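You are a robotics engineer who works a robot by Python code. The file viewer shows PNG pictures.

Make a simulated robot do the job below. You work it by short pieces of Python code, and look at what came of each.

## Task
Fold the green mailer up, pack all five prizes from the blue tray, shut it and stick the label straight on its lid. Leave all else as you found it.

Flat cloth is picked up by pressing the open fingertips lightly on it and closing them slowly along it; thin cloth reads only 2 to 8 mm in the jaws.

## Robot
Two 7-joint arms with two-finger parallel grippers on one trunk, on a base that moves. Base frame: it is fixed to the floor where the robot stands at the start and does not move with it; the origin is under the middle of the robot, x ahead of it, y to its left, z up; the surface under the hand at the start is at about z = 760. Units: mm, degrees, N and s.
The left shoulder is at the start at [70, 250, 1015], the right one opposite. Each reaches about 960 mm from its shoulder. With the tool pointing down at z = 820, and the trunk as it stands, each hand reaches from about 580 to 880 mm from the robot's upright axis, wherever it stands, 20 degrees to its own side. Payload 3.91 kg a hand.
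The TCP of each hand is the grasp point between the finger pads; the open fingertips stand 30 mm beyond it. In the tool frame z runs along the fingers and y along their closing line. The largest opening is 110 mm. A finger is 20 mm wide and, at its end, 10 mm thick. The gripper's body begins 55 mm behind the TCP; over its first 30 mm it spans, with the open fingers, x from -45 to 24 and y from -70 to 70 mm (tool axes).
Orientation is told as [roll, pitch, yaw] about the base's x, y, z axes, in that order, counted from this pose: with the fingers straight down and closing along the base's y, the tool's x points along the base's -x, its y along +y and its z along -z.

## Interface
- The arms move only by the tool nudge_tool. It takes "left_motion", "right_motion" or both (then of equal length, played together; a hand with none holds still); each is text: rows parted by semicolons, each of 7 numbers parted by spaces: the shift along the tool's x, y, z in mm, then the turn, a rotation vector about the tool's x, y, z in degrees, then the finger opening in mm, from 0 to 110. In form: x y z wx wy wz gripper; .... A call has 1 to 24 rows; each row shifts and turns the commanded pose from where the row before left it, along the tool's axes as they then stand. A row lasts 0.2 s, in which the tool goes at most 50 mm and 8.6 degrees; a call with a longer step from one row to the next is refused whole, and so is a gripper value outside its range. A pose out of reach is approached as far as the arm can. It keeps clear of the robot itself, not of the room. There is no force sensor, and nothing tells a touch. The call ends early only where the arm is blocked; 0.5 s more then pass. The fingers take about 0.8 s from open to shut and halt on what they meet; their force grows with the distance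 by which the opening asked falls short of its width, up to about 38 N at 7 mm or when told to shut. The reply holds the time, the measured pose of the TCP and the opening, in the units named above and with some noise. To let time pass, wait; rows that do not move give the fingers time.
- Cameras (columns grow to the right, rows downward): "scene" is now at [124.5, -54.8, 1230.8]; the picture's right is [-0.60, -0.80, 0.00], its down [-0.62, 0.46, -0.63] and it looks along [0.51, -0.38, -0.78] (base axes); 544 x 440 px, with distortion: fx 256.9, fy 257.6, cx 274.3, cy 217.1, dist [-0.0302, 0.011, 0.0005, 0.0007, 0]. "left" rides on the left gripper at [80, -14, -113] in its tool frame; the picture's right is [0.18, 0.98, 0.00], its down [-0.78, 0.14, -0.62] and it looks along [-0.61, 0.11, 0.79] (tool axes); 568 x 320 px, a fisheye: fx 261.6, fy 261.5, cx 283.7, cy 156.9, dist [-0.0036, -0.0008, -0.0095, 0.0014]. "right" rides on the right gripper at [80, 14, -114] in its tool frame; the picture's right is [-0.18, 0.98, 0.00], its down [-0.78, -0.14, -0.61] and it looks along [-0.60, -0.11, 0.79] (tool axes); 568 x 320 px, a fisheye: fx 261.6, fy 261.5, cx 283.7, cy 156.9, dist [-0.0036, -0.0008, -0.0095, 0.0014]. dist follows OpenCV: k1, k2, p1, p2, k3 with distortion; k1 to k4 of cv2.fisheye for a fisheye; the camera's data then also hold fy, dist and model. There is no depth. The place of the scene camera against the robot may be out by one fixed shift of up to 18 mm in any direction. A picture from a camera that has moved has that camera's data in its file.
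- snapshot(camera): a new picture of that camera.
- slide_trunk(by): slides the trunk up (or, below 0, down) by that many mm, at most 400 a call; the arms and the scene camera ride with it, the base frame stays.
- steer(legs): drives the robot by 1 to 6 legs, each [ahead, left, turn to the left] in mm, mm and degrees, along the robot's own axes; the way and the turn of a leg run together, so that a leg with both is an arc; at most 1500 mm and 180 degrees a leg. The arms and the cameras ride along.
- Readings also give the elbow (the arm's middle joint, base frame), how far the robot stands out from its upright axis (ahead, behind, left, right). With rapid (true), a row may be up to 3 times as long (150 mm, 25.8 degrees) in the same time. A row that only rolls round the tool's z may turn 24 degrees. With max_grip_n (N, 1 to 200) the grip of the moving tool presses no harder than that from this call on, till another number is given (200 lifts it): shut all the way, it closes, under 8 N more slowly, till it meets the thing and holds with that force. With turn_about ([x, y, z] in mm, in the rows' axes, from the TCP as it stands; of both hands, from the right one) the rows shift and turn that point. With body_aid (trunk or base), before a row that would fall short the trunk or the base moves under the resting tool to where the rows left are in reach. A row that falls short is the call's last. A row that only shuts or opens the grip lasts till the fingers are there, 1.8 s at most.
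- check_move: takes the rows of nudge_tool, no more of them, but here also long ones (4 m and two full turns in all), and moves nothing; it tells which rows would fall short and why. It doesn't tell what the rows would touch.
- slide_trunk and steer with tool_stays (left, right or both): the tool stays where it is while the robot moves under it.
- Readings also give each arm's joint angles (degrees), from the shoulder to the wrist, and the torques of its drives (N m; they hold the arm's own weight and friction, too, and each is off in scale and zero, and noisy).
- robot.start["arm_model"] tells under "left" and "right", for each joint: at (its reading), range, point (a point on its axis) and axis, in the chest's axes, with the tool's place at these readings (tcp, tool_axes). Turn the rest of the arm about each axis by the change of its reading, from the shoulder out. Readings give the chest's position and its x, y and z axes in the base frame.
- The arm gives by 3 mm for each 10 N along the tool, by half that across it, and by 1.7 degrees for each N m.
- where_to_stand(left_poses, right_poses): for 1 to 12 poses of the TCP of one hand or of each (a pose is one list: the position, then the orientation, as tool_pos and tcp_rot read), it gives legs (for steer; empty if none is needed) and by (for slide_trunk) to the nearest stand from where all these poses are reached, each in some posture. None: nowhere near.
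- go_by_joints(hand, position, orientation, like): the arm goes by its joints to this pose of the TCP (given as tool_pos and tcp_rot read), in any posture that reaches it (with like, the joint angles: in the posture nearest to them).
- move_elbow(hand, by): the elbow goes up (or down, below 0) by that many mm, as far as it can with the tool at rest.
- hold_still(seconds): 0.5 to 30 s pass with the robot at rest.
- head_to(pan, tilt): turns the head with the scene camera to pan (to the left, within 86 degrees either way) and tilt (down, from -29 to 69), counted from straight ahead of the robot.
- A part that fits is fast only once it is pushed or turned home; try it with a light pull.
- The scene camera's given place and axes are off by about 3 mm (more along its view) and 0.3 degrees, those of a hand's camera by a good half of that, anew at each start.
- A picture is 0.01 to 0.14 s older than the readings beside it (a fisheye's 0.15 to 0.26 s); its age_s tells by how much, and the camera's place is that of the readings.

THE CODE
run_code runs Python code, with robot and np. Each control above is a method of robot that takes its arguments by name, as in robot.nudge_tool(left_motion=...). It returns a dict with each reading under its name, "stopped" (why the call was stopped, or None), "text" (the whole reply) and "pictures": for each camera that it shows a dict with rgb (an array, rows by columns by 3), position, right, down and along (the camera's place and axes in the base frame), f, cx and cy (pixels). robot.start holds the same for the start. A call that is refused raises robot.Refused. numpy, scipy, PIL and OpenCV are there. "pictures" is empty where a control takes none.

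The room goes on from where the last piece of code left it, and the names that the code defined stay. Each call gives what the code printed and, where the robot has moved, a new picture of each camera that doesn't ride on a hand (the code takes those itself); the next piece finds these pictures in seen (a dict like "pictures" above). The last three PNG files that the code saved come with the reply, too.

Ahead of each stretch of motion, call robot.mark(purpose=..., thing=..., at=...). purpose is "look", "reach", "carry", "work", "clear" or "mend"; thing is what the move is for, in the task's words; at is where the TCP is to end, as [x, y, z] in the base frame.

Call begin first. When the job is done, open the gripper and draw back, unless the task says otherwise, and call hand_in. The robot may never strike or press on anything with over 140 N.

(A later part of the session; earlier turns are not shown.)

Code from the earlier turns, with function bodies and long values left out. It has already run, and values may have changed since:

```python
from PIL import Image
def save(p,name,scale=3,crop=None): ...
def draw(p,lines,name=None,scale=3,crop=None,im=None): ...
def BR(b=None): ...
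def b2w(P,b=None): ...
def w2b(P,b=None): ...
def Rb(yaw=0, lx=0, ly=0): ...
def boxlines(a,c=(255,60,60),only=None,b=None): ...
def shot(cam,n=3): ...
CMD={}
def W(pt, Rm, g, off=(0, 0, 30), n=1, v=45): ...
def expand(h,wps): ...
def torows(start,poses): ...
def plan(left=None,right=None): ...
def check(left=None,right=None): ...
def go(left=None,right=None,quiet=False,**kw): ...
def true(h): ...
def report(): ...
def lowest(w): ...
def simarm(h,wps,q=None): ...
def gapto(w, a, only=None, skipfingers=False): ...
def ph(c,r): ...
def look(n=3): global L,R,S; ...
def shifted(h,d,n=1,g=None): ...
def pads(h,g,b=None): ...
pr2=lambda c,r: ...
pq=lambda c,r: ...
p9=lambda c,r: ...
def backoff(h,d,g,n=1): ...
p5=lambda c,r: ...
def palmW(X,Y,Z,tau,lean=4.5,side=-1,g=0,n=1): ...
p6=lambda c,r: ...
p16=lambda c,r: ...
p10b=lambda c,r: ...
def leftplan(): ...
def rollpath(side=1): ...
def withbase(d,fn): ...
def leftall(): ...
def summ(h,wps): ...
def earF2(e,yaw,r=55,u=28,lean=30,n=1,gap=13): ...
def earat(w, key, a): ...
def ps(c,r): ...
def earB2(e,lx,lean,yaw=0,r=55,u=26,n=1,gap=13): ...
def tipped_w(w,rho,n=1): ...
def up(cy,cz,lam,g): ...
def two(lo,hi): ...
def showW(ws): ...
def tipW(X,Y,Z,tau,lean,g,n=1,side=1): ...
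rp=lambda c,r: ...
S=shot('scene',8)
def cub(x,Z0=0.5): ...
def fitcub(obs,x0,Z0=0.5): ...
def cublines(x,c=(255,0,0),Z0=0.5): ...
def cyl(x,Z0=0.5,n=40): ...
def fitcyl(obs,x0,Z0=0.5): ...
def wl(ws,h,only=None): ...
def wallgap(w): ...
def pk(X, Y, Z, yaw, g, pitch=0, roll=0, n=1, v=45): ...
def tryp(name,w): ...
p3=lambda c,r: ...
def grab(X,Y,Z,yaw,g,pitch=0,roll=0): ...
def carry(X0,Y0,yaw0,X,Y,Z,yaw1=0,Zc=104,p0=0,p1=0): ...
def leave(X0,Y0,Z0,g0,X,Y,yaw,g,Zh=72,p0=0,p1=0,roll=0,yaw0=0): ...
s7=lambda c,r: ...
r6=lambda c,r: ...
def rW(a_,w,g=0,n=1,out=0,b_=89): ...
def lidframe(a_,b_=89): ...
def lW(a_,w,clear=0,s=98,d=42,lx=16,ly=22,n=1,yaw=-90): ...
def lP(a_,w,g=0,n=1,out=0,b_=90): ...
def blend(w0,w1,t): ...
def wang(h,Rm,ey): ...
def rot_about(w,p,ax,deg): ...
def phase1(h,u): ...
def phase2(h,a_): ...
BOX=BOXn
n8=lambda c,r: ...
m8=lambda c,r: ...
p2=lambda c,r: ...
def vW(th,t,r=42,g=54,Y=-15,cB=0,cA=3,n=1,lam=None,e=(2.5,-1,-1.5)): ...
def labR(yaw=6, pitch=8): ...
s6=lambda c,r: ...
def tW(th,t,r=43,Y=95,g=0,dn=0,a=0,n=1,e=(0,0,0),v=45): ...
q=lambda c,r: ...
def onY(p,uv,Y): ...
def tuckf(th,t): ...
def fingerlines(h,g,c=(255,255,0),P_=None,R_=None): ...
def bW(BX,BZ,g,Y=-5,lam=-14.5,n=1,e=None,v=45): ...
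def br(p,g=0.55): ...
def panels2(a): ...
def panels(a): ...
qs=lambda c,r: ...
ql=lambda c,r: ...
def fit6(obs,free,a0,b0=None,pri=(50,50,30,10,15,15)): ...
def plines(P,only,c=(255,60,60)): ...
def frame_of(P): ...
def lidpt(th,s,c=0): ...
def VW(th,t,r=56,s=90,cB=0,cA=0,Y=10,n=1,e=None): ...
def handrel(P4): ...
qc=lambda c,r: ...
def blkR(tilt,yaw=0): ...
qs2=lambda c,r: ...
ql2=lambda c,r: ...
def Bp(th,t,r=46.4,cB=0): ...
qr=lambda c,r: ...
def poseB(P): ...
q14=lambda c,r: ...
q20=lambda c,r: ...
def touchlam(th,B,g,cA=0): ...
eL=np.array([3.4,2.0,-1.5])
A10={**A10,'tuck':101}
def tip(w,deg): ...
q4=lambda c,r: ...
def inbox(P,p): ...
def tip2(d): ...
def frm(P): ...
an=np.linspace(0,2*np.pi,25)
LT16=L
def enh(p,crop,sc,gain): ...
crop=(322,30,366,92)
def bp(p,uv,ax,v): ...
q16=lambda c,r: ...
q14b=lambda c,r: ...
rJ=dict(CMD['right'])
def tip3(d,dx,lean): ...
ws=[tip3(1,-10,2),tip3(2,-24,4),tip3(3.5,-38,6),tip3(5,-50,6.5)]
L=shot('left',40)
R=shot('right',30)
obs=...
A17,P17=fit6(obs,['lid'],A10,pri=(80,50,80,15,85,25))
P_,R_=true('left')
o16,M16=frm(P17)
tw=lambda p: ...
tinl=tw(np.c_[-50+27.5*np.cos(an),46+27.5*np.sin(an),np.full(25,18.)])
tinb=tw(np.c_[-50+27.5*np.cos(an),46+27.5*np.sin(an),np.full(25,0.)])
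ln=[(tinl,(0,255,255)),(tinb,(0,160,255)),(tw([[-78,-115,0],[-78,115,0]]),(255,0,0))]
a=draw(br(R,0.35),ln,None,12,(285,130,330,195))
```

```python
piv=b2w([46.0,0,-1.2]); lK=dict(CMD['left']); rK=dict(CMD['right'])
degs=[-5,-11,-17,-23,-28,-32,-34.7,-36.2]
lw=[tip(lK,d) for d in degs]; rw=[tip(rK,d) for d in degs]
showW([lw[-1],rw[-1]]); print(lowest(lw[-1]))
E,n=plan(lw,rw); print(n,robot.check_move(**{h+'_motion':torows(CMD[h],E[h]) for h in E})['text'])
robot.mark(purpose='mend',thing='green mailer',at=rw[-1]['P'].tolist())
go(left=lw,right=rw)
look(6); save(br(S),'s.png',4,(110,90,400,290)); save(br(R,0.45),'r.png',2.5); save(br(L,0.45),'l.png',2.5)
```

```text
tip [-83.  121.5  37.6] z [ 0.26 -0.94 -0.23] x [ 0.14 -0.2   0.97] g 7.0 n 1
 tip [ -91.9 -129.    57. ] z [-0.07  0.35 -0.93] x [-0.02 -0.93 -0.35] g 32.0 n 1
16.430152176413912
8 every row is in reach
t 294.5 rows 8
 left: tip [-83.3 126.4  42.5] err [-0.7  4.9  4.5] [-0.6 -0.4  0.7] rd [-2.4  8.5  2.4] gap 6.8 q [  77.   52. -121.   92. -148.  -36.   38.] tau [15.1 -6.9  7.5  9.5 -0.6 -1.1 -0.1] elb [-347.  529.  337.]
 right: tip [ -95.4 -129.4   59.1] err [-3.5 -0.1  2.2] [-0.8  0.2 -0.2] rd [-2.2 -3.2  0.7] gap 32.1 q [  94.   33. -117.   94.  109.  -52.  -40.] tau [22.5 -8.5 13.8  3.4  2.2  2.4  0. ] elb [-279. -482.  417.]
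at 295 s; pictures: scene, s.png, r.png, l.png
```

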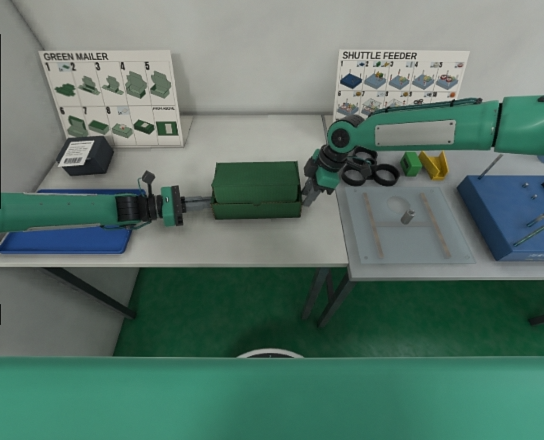

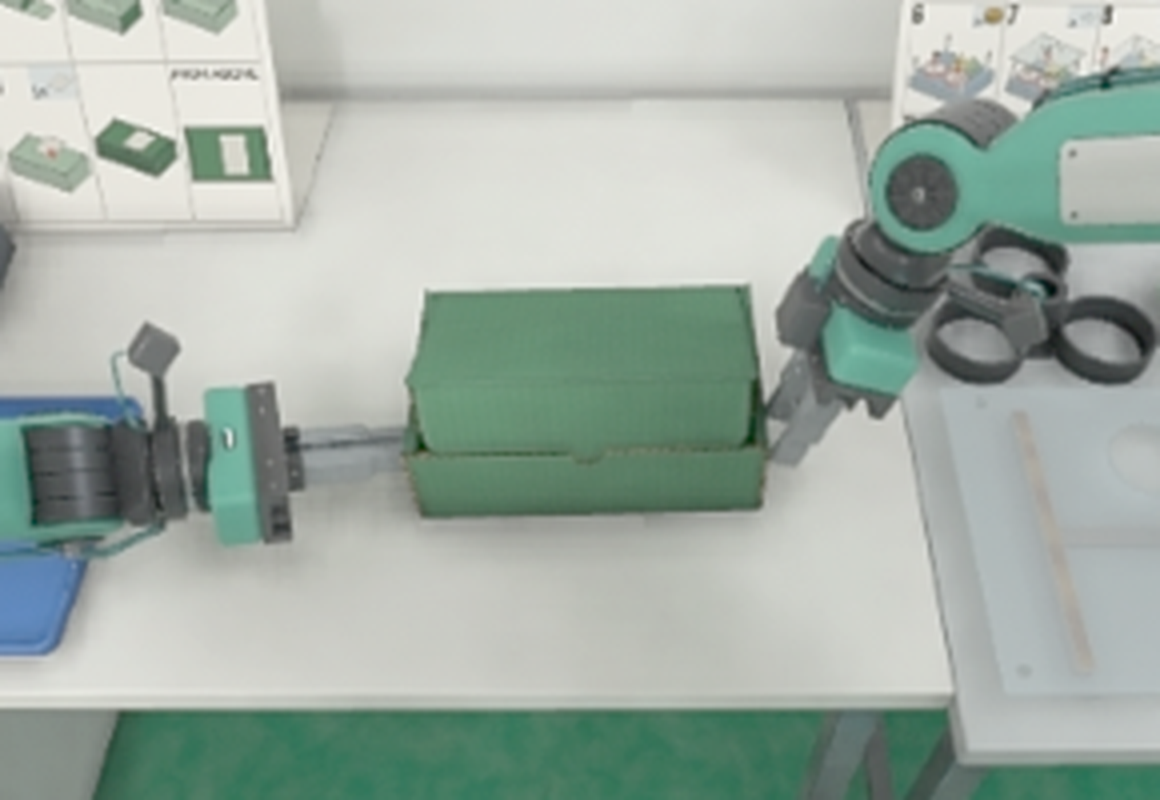

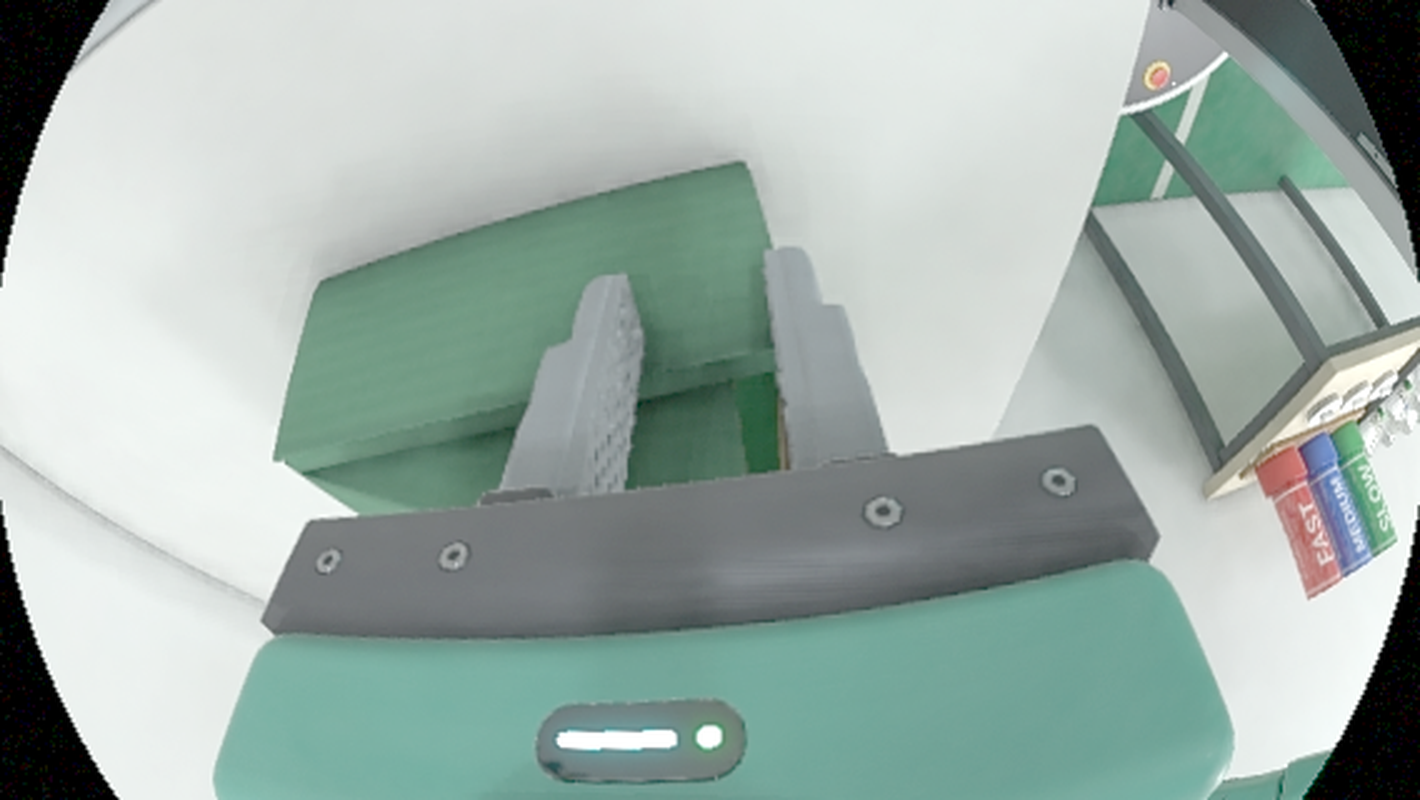

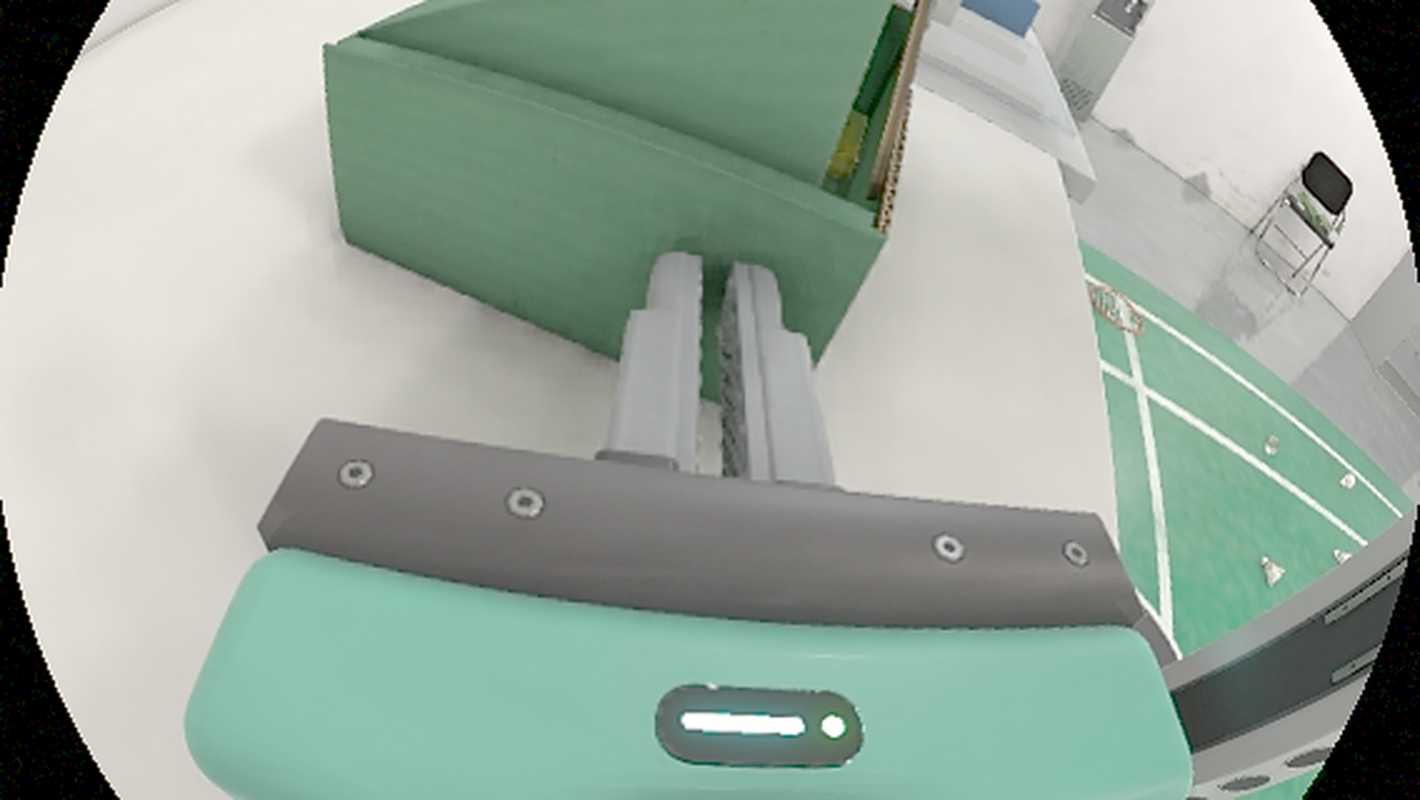

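```python
L=shot('left',30); LT18=L; RT18=R; ST18=S
obs=[(S,'base',3,q4(421,518)),(S,'base',0,q4(762,510)),(S,'oL',3,q4(404,456)),(S,'oR',3,q4(768,447)),(S,'lid',2,q4(406,382)),(S,'lid',1,q4(760,376)),(S,'oL',2,q4(425,289)),(S,'oR',2,q4(749,284)),
     (R,'oR',1,ph(319,283)),(R,'oR',0,ph(745,161)),(R,'oR',2,ph(272,459)),(R,'oR',(2,3),ph(700,363)),
     (L,'oL',1,ph(346,241)),(L,'oL',3,ph(887,237)),(L,'oL',(0,1),ph(600,354)),(L,'oL',(0,3),ph(818,362)),(L,'oL',2,ph(324,45))]
A18,P18=fit6(obs,['lid'],A10,pri=(80,50,80,15,85,25))
for n in['base','lid']: print(n,w2b(P18[n]).round(1).tolist())
o16,M16=frm(P18)
Image.fromarray(enh(L,(322,20,366,92),16,3.5)).save('a.png')
```

```text
{'lid': 66.9, 'dx': -36.3, 'dy': 1.6, 'dz': 1.8, 'yaw': 0.4, 'pitch': 0.4, 'roll': -0.1} res [-0.3 -0.8 -1.  -0.8 -1.4 -0.7  0.1 -0.5 -1.2  0.2 -0.9 -0.1 -0.6 -0.4 -0.1 -0.7 -1.1 -0.7  0.6  0.6 -2.  -1.4  0.1 -0.4 -0.7  0.5  1.6 -1.2 -1.1 -0.8  0. ]
base [[-114.6, -121.9, 2.5], [43.4, -120.9, 1.4], [41.9, 125.1, 1.0], [-116.1, 124.1, 2.1]]
lid [[41.3, -109.8, 74.9], [-104.2, -110.6, 132.4], [-105.6, 113.4, 132.0], [39.9, 114.2, 74.5]]
at 295 s; pictures: a.png
```

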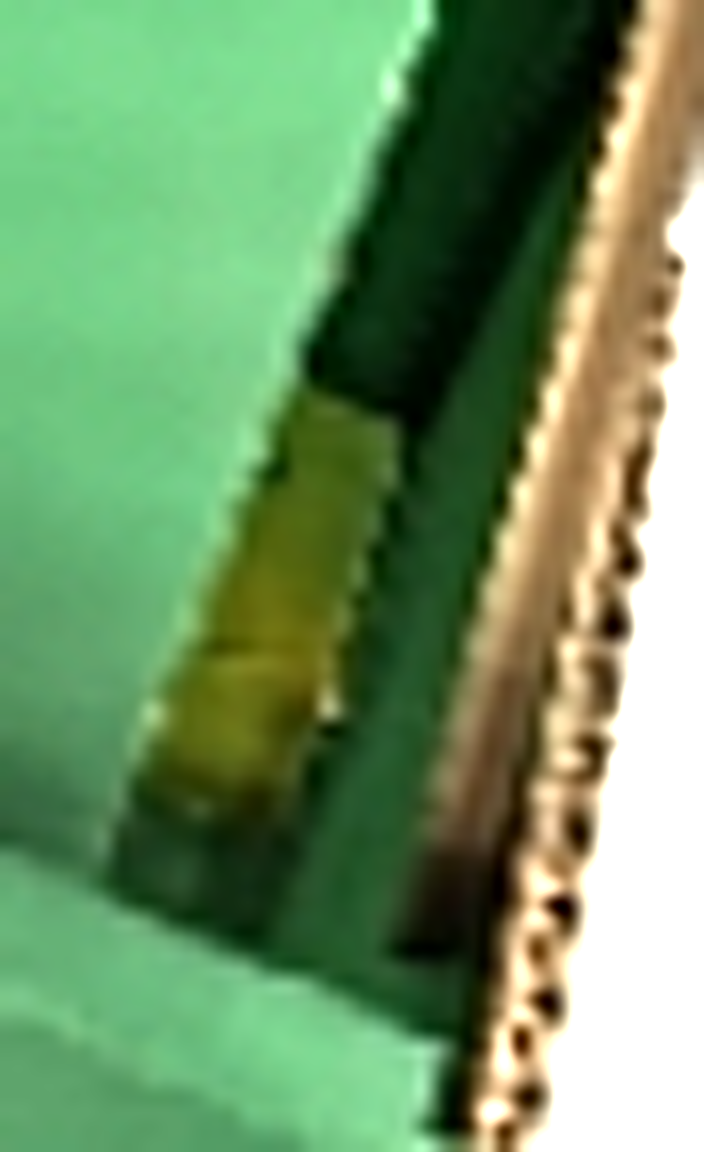

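```python
b18=poseB(P18); BOX['o']=b18['o'].copy(); BOX['yaw']=b18['yaw']
HX,HZ=77.5,72.6
eR=np.array([3.6,-5.0,-1.8])
def pW(th,c=0,s=126,Y=0,n=1,v=45):
    p=lidpt(th,s,c); return W(np.array([p[0],Y,p[1]])+eR,Rb(90,-5,0),32,off=NEAR,n=n,v=v)
Rt=Rb(90,-5,0); sg=-1 if Rt[0,1]>0 else 1; NEAR=(0,sg*24.5,30)
r0=shifted('right',[0,-10,0]); r1=shifted('right',[8,-24,22])
r2=W(np.array([-16,-140,142])+eR,Rb(90,-3,-10),32)
r3=pW(21.5,20,Y=-70); r4=pW(21.5,5)
arc=[pW(th) for th in(20,16,12,8.5,5.5,2.5,0)]
seqR=[r0,r1,r2,r3,r4]+arc
A18={**A18,'tuck':101}
print([min(gapto(dict(p,P=p['P']-BR()@eR),A18,['lid','wR','oR','tuck','sR']).values(),default=99) for p in expand('right',seqR[:5])])
showW(seqR); check(right=seqR)
l0=shifted('left',[0,12,0]); l1=shifted('left',[0,26,6])
```

```text
[2, 18, 23, 28, 20, 21, 13, 6]
 tip [ -56.4 -140.2   57. ] z [-0.07  0.36 -0.93] x [-0.02 -0.93 -0.35] g 32.0 n 1
 tip [ -48.4 -154.2   79. ] z [-0.07  0.36 -0.93] x [-0.02 -0.93 -0.35] g 32.0 n 1
 tip [ -12.4 -145.   140.2] z [ 0.05  0.17 -0.98] x [-0.   -0.98 -0.17] g 32.0 n 1
 tip [ -4.  -75.  138.7] z [ 0.09  0.   -1.  ] x [-0. -1. -0.] g 32.0 n 1
 tip [ -9.5  -5.  124.8] z [ 0.09  0.   -1.  ] x [-0. -1. -0.] g 32.0 n 1
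 tip [-12.5  -5.  117.1] z [ 0.09  0.   -1.  ] x [-0. -1. -0.] g 32.0 n 1
 tip [-15.3  -5.  108.7] z [ 0.09  0.   -1.  ] x [-0. -1. -0.] g 32.0 n 1
 tip [-17.5  -5.  100.2] z [ 0.09  0.   -1.  ] x [-0. -1. -0.] g 32.0 n 1
 tip [-18.9  -5.   92.6] z [ 0.09  0.   -1.  ] x [-0. -1. -0.] g 32.0 n 1
 tip [-19.8  -5.   86.1] z [ 0.09  0.   -1.  ] x [-0. -1. -0.] g 32.0 n 1
 tip [-20.3  -5.   79.5] z [ 0.09  0.   -1.  ] x [-0. -1. -0.] g 32.0 n 1
 tip [-20.5  -5.   74. ] z [ 0.09  0.   -1.  ] x [-0. -1. -0.] g 32.0 n 1
15 rows: every row is in reach
at 295 s; pictures: scene
```

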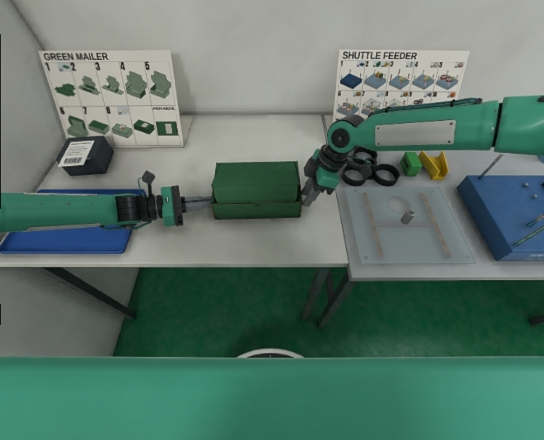

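```python
print(BOX)
print(eL,eR)
look()
save(S,'s.png',2); save(L,'l.png',2); save(R,'r.png',2)
```

```text
{'o': array([ 449.44, -391.08,  762.84]), 'yaw': np.float64(-2.469060378168268)}
[ 3.4  2.  -1.5] [ 3.6 -5.  -1.8]
at 295 s; pictures: s.png, l.png, r.png
```

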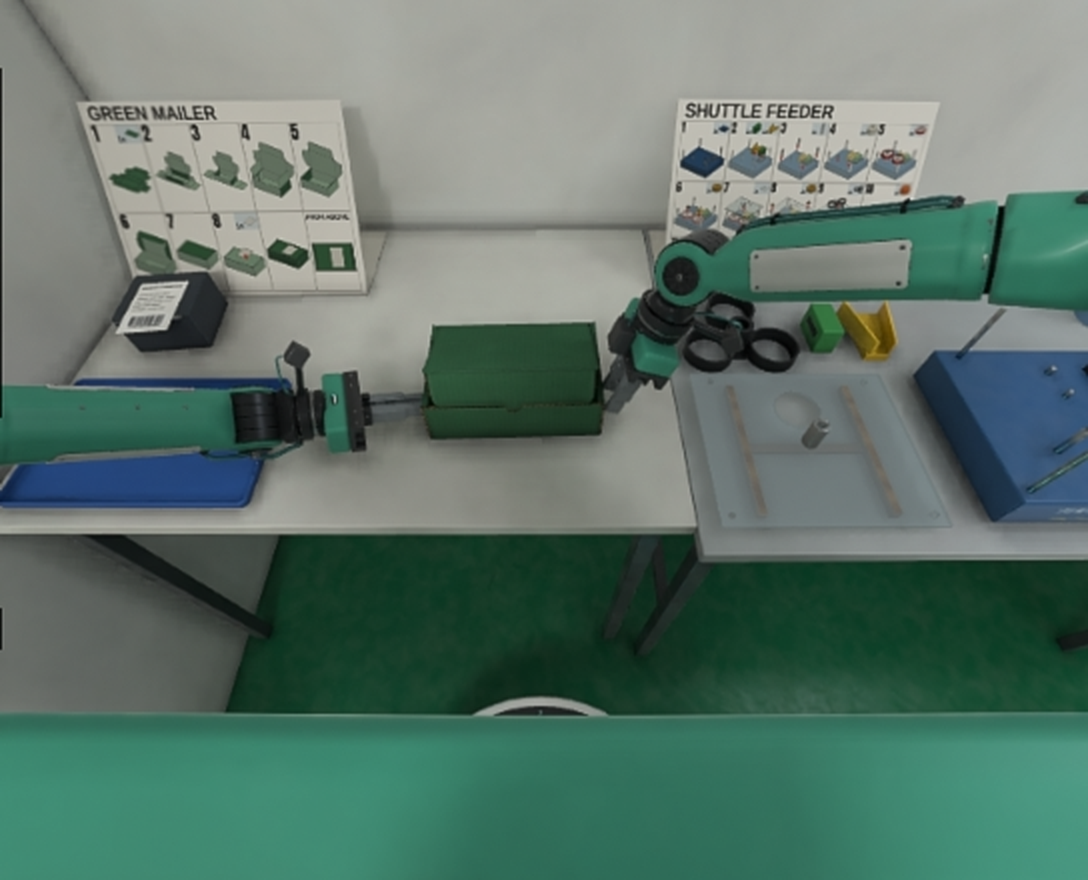

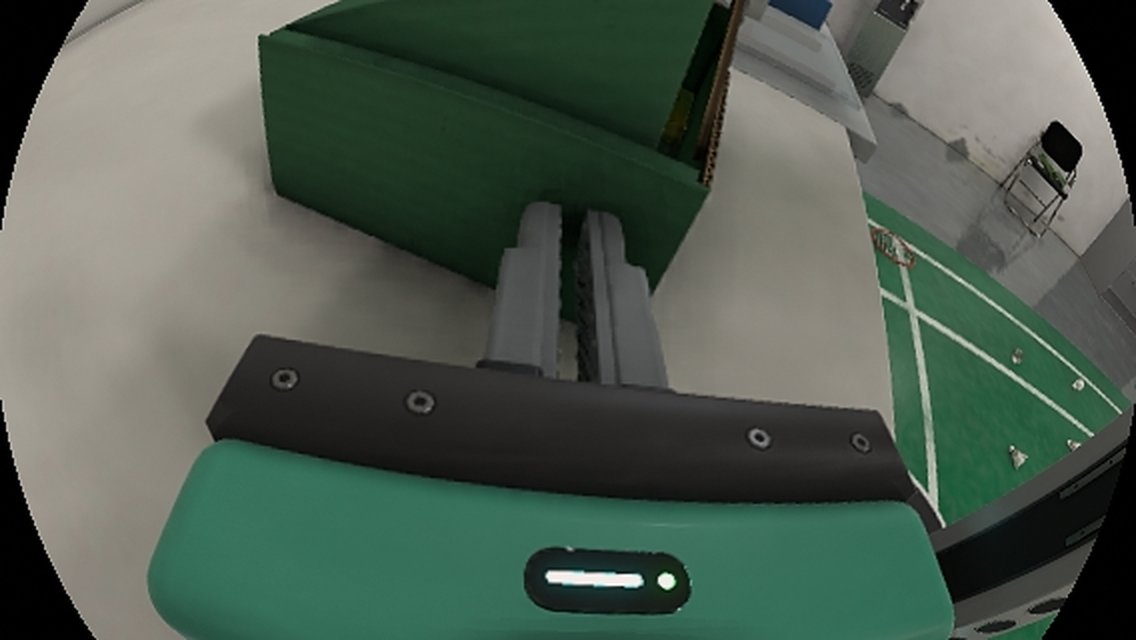

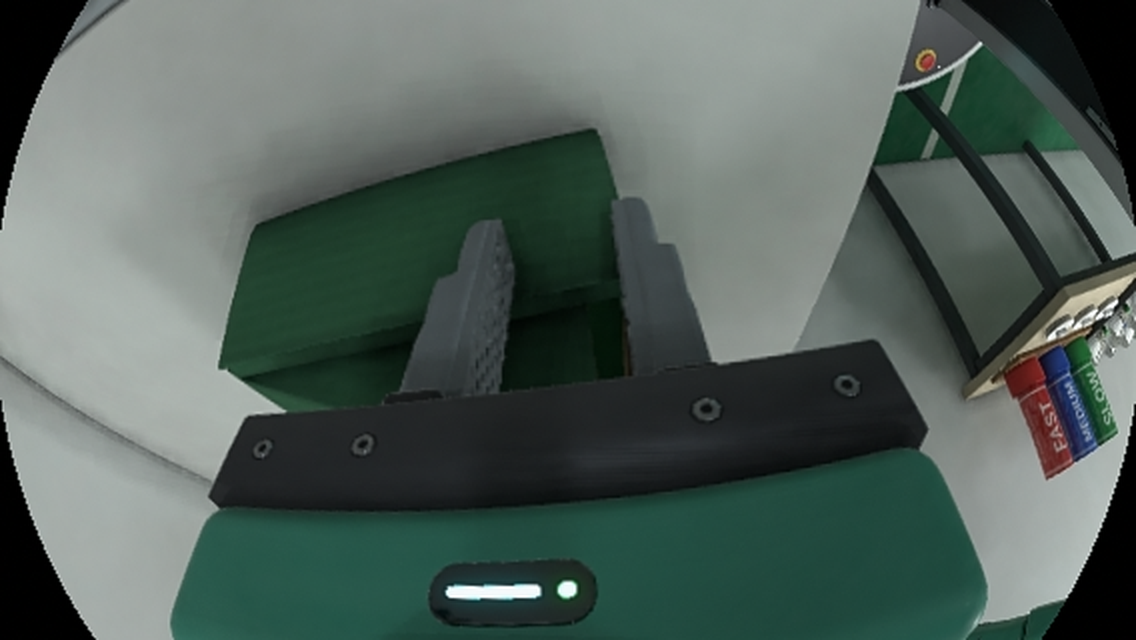

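```python
def desc(w):
    Rm=BR().T@w['R']
    return ('tip',w2b(w['P']+w['R']@[0,0,30]).round(1).tolist(),'z',Rm[:,2].round(2).tolist(),'x',Rm[:,0].round(2).tolist(),'g',w['g'],'n',w.get('n'),'v',w.get('v'))
print('CMD L',desc(CMD['left'])); print('CMD R',desc(CMD['right']))
for w in [l0,l1]: print('L',desc(w))
for w in seqR: print('R',desc(w))
print(NEAR)
report()
```

```text
CMD L ('tip', [-45.9, 120.2, 37.6], 'z', [0.25, -0.94, -0.23], 'x', [0.14, -0.2, 0.97], 'g', 7.0, 'n', None, 'v', None)
CMD R ('tip', [-56.4, -130.2, 57.0], 'z', [-0.07, 0.36, -0.93], 'x', [-0.02, -0.93, -0.35], 'g', 32.0, 'n', None, 'v', None)
L ('tip', [-45.9, 132.2, 37.6], 'z', [0.25, -0.94, -0.23], 'x', [0.14, -0.2, 0.97], 'g', 7.0, 'n', 1, 'v', None)
L ('tip', [-45.9, 146.2, 43.6], 'z', [0.25, -0.94, -0.23], 'x', [0.14, -0.2, 0.97], 'g', 7.0, 'n', 1, 'v', None)
R ('tip', [-56.4, -140.2, 57.0], 'z', [-0.07, 0.36, -0.93], 'x', [-0.02, -0.93, -0.35], 'g', 32.0, 'n', 1, 'v', None)
R ('tip', [-48.4, -154.2, 79.0], 'z', [-0.07, 0.36, -0.93], 'x', [-0.02, -0.93, -0.35], 'g', 32.0, 'n', 1, 'v', None)
R ('tip', [-12.4, -145.0, 140.2], 'z', [0.05, 0.17, -0.98], 'x', [-0.0, -0.98, -0.17], 'g', 32.0, 'n', 1, 'v', 45)
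R ('tip', [-4.0, -75.0, 138.7], 'z', [0.09, 0.0, -1.0], 'x', [-0.0, -1.0, -0.0], 'g', 32.0, 'n', 1, 'v', 45)
R ('tip', [-9.5, -5.0, 124.8], 'z', [0.09, 0.0, -1.0], 'x', [-0.0, -1.0, -0.0], 'g', 32.0, 'n', 1, 'v', 45)
R ('tip', [-12.5, -5.0, 117.1], 'z', [0.09, 0.0, -1.0], 'x', [-0.0, -1.0, -0.0], 'g', 32.0, 'n', 1, 'v', 45)
R ('tip', [-15.3, -5.0, 108.7], 'z', [0.09, 0.0, -1.0], 'x', [-0.0, -1.0, -0.0], 'g', 32.0, 'n', 1, 'v', 45)
R ('tip', [-17.5, -5.0, 100.2], 'z', [0.09, 0.0, -1.0], 'x', [-0.0, -1.0, -0.0], 'g', 32.0, 'n', 1, 'v', 45)
R ('tip', [-18.9, -5.0, 92.6], 'z', [0.09, 0.0, -1.0], 'x', [-0.0, -1.0, -0.0], 'g', 32.0, 'n', 1, 'v', 45)
R ('tip', [-19.8, -5.0, 86.1], 'z', [0.09, 0.0, -1.0], 'x', [-0.0, -1.0, -0.0], 'g', 32.0, 'n', 1, 'v', 45)
R ('tip', [-20.3, -5.0, 79.5], 'z', [0.09, 0.0, -1.0], 'x', [-0.0, -1.0, -0.0], 'g', 32.0, 'n', 1, 'v', 45)
R ('tip', [-20.5, -5.0, 74.0], 'z', [0.09, 0.0, -1.0], 'x', [-0.0, -1.0, -0.0], 'g', 32.0, 'n', 1, 'v', 45)
(0, 24.5, 30)
 left: tip [-46.2 125.1  42.5] err [-0.7  4.9  4.5] [-0.6 -0.4  0.7] rd [-2.3  8.5  2.4] gap 6.8 q [  77.   52. -121.   92. -148.  -36.   38.] tau [15.1 -6.9  7.5  9.5 -0.6 -1.1 -0.1] elb [-308.  529.  337.]
 right: tip [ -59.9 -130.6   59.1] err [-3.5 -0.1  2.2] [-0.8  0.2 -0.2] rd [-2.2 -3.2  0.7] gap 32.1 q [  94.   33. -117.   94.  109.  -52.  -40.] tau [22.5 -8.5 13.8  3.4  2.2  2.4  0. ] elb [-246. -482.  417.]
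at 295 s; pictures: none, as the robot has not moved
```

```python
robot.mark(purpose='clear',thing='green mailer',at=[float(v) for v in seqR[1]['P']])
r=go(left=[l0,l1],right=seqR[:2])
if not r['stopped']:
    robot.mark(purpose='reach',thing='lid of the green mailer',at=[float(v) for v in seqR[4]['P']])
    r=go(right=seqR[2:5])
look()
save(S,'s.png',4,(170,110,370,260))
```

```text
t 295.4 rows 2
 left: tip [-47.6 143.3  47.2] err [-1.8 -2.9  3.2] [-0.5 -0.3  0.1] rd [-3.7  0.2  0.3] gap 7.5 q [  78.   54. -123.   91. -150.  -38.   40.] tau [18.4  1.2  8.6  2.6  0.2 -0.8  0.1] elb [-315.  537.  340.]
 right: tip [ -52.3 -150.5   79.9] err [-3.9  3.6  0.8] [ 0.   0.1 -0.1] rd [-4.8  3.3  0.7] gap 32.1 q [  95.   36. -115.   94.  112.  -54.  -44.] tau [22.  -0.6  9.2 -0.   0.4  0.1 -0. ] elb [-251. -496.  424.]
t 297.2 rows 6
 left: tip [-47.6 144.5  47.3] err [-1.9 -1.7  3.4] [-0.4 -0.3  0.2] rd [-3.5  0.5  0.8] gap 7.5 q [  79.   54. -123.   92. -150.  -38.   40.] tau [18.   1.4  8.4  1.6  0.5 -0.9 -0. ] elb [-315.  535.  339.]
 right: tip [-15.4  -1.3 126.2] err [-5.8  3.7  1.4] [ 0.1  0.1 -0.2] rd [-3.9  0.9  1.7] gap 32.1 q [ 104.    6. -119.   82.  104.  -64.  -21.] tau [24.6  0.4  8.5 -2.2  0.1 -0.1  0. ] elb [-193. -309.  487.]
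at 297 s; pictures: scene, l.png, r.png, s.png
```

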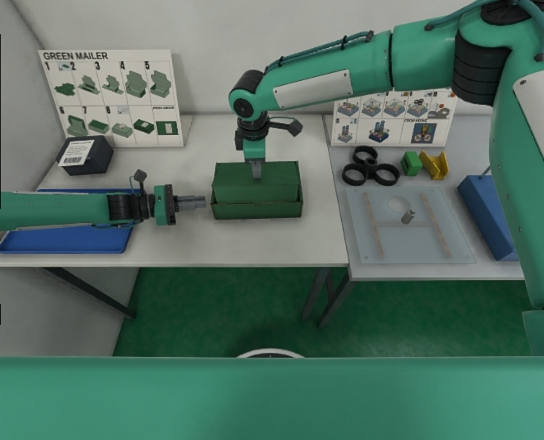

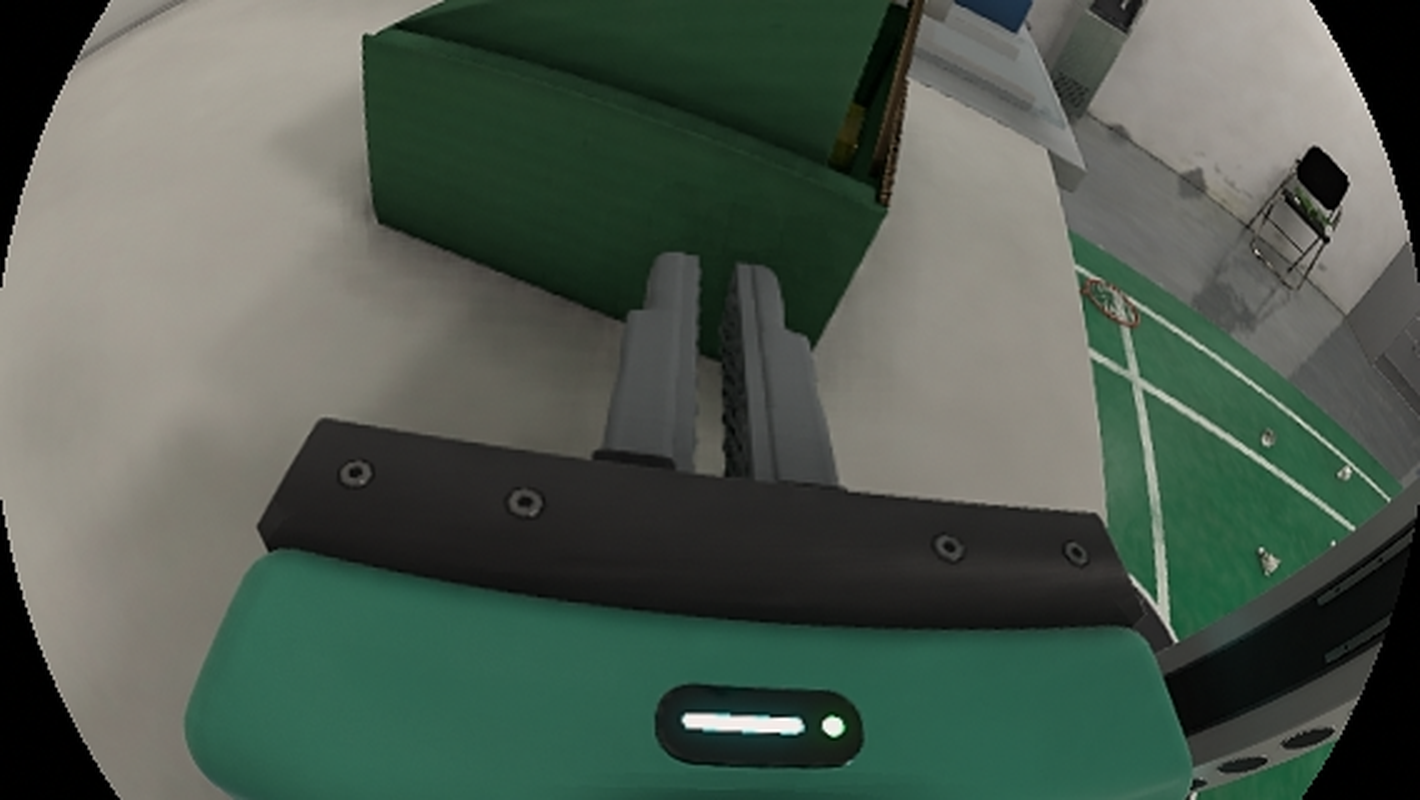

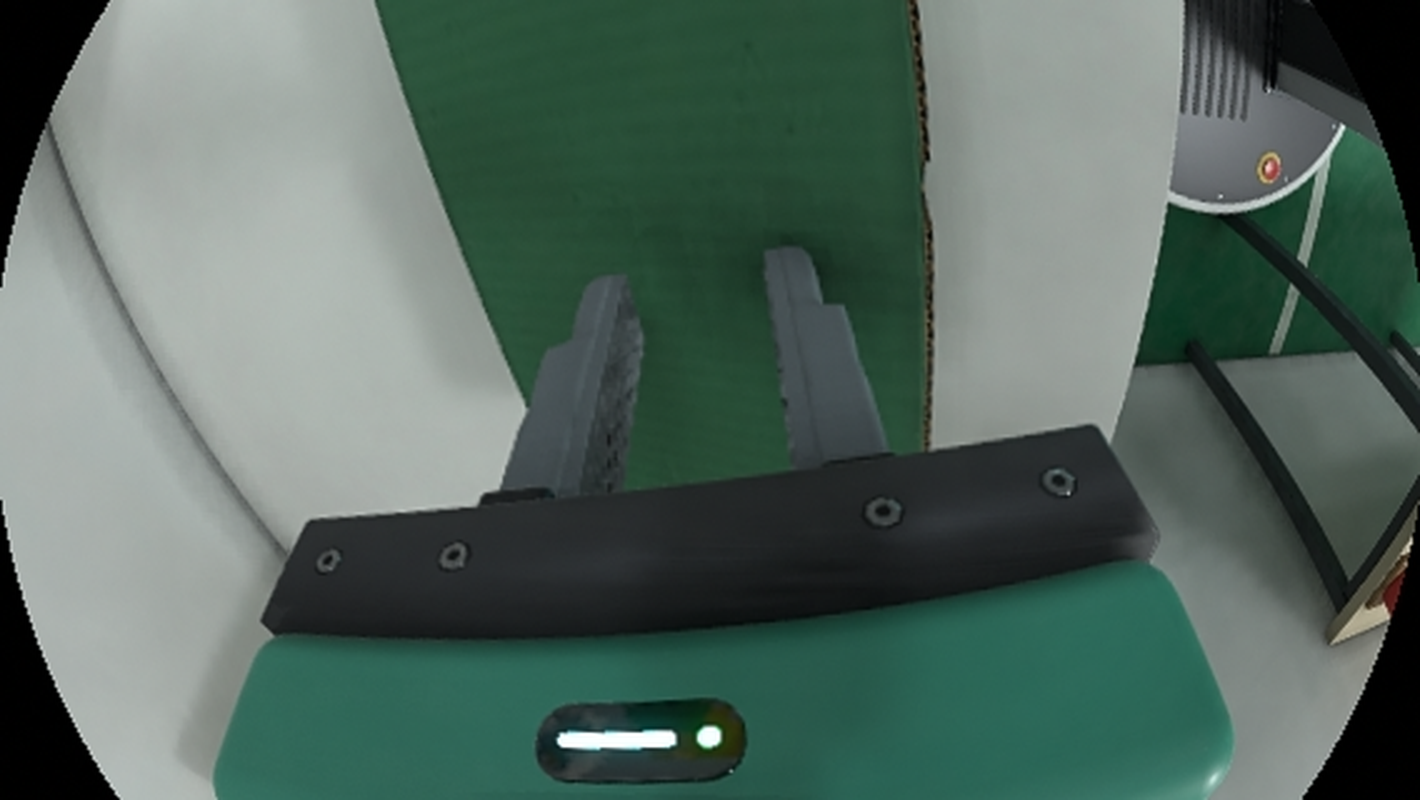

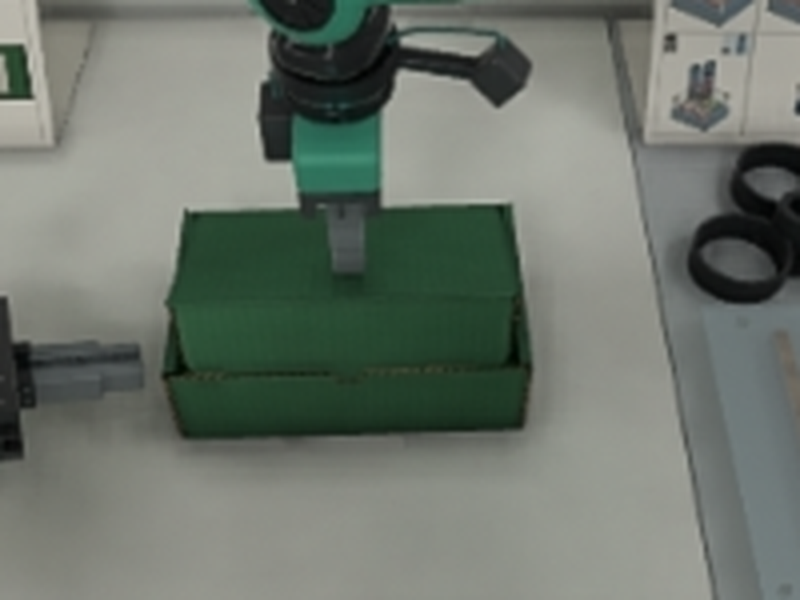

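```python
ln=boxlines(A18,only=['lid','front','oL','oR','tuck'])
draw(S,ln,'s.png',5,(180,130,340,240)); draw(L,ln,'l.png',2); draw(R,ln,'r.png',2)
```

```text
at 297 s; pictures: s.png, l.png, r.png
```

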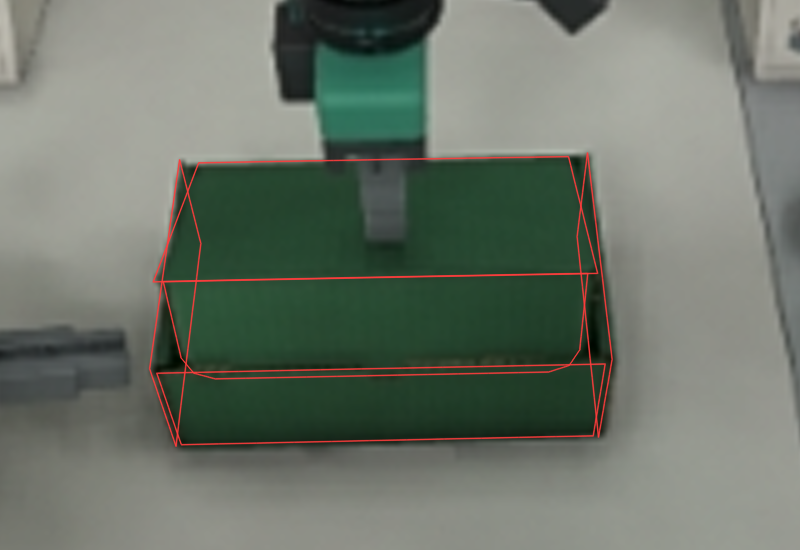

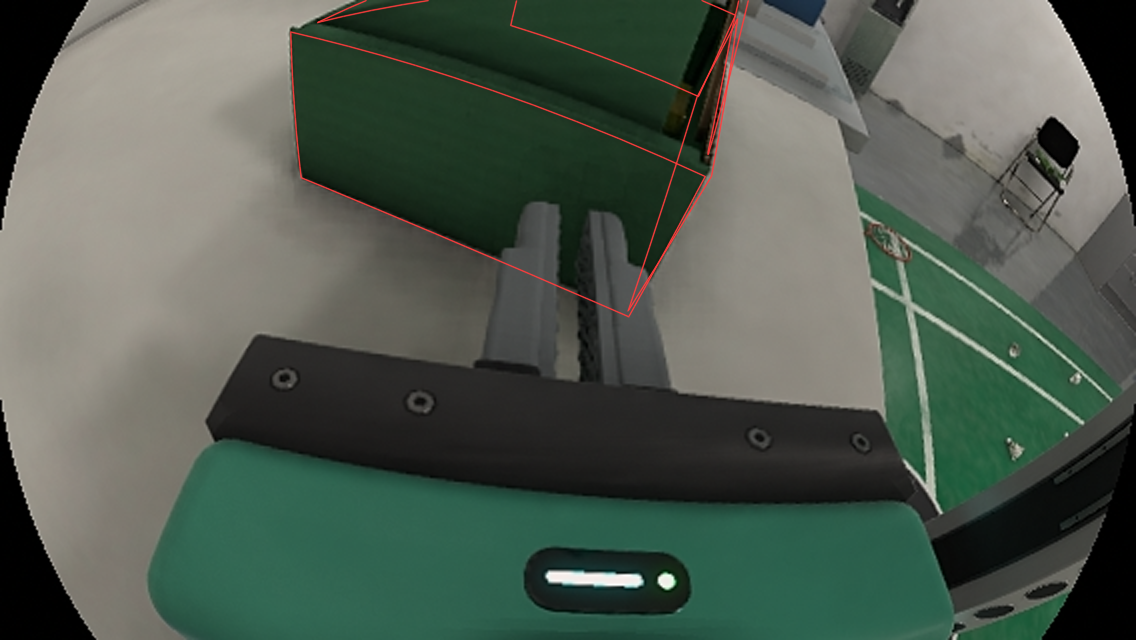

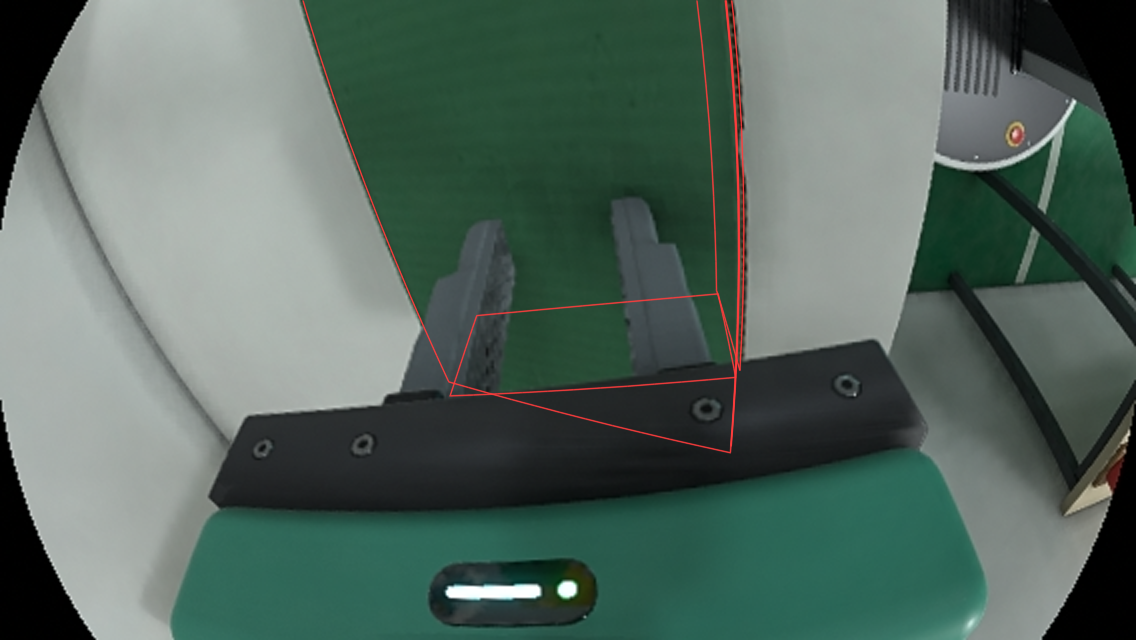

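```python
robot.mark(purpose='work',thing='lid of the green mailer',at=[float(v) for v in seqR[-1]['P']])
r=go(right=seqR[5:])
look()
save(S,'s.png',5,(180,130,340,240))
print(pads('right',32))
```

```text
t 298.9 rows 7
 left: tip [-48.8 144.1  48.2] err [-3.  -2.   4.3] [-0.4 -0.4  0.1] rd [-5.2  0.6  1.3] gap 7.5 q [  78.   54. -123.   92. -150.  -38.   40.] tau [18.2  2.   8.6  2.8  0.4 -0.8  0.1] elb [-310.  536.  344.]
 right: tip [-24.4   0.6  82.9] err [-3.8  5.5  8.9] [ 0.2  0.2 -0.1] rd [-4.2  3.8  7.9] gap 31.6 q [ 100.    6. -121.   82.  100.  -61.  -19.] tau [16.7 -0.8  4.  -0.5  0.2 -0.   0. ] elb [-185. -302.  465.]
[array([-8.4, 10.6, 84.3]), array([-8.5, -9.4, 84.2]), array([-40.3,  10.7,  81.6]), array([-40.3,  -9.3,  81.6])]
at 299 s; pictures: scene, l.png, r.png, s.png
```

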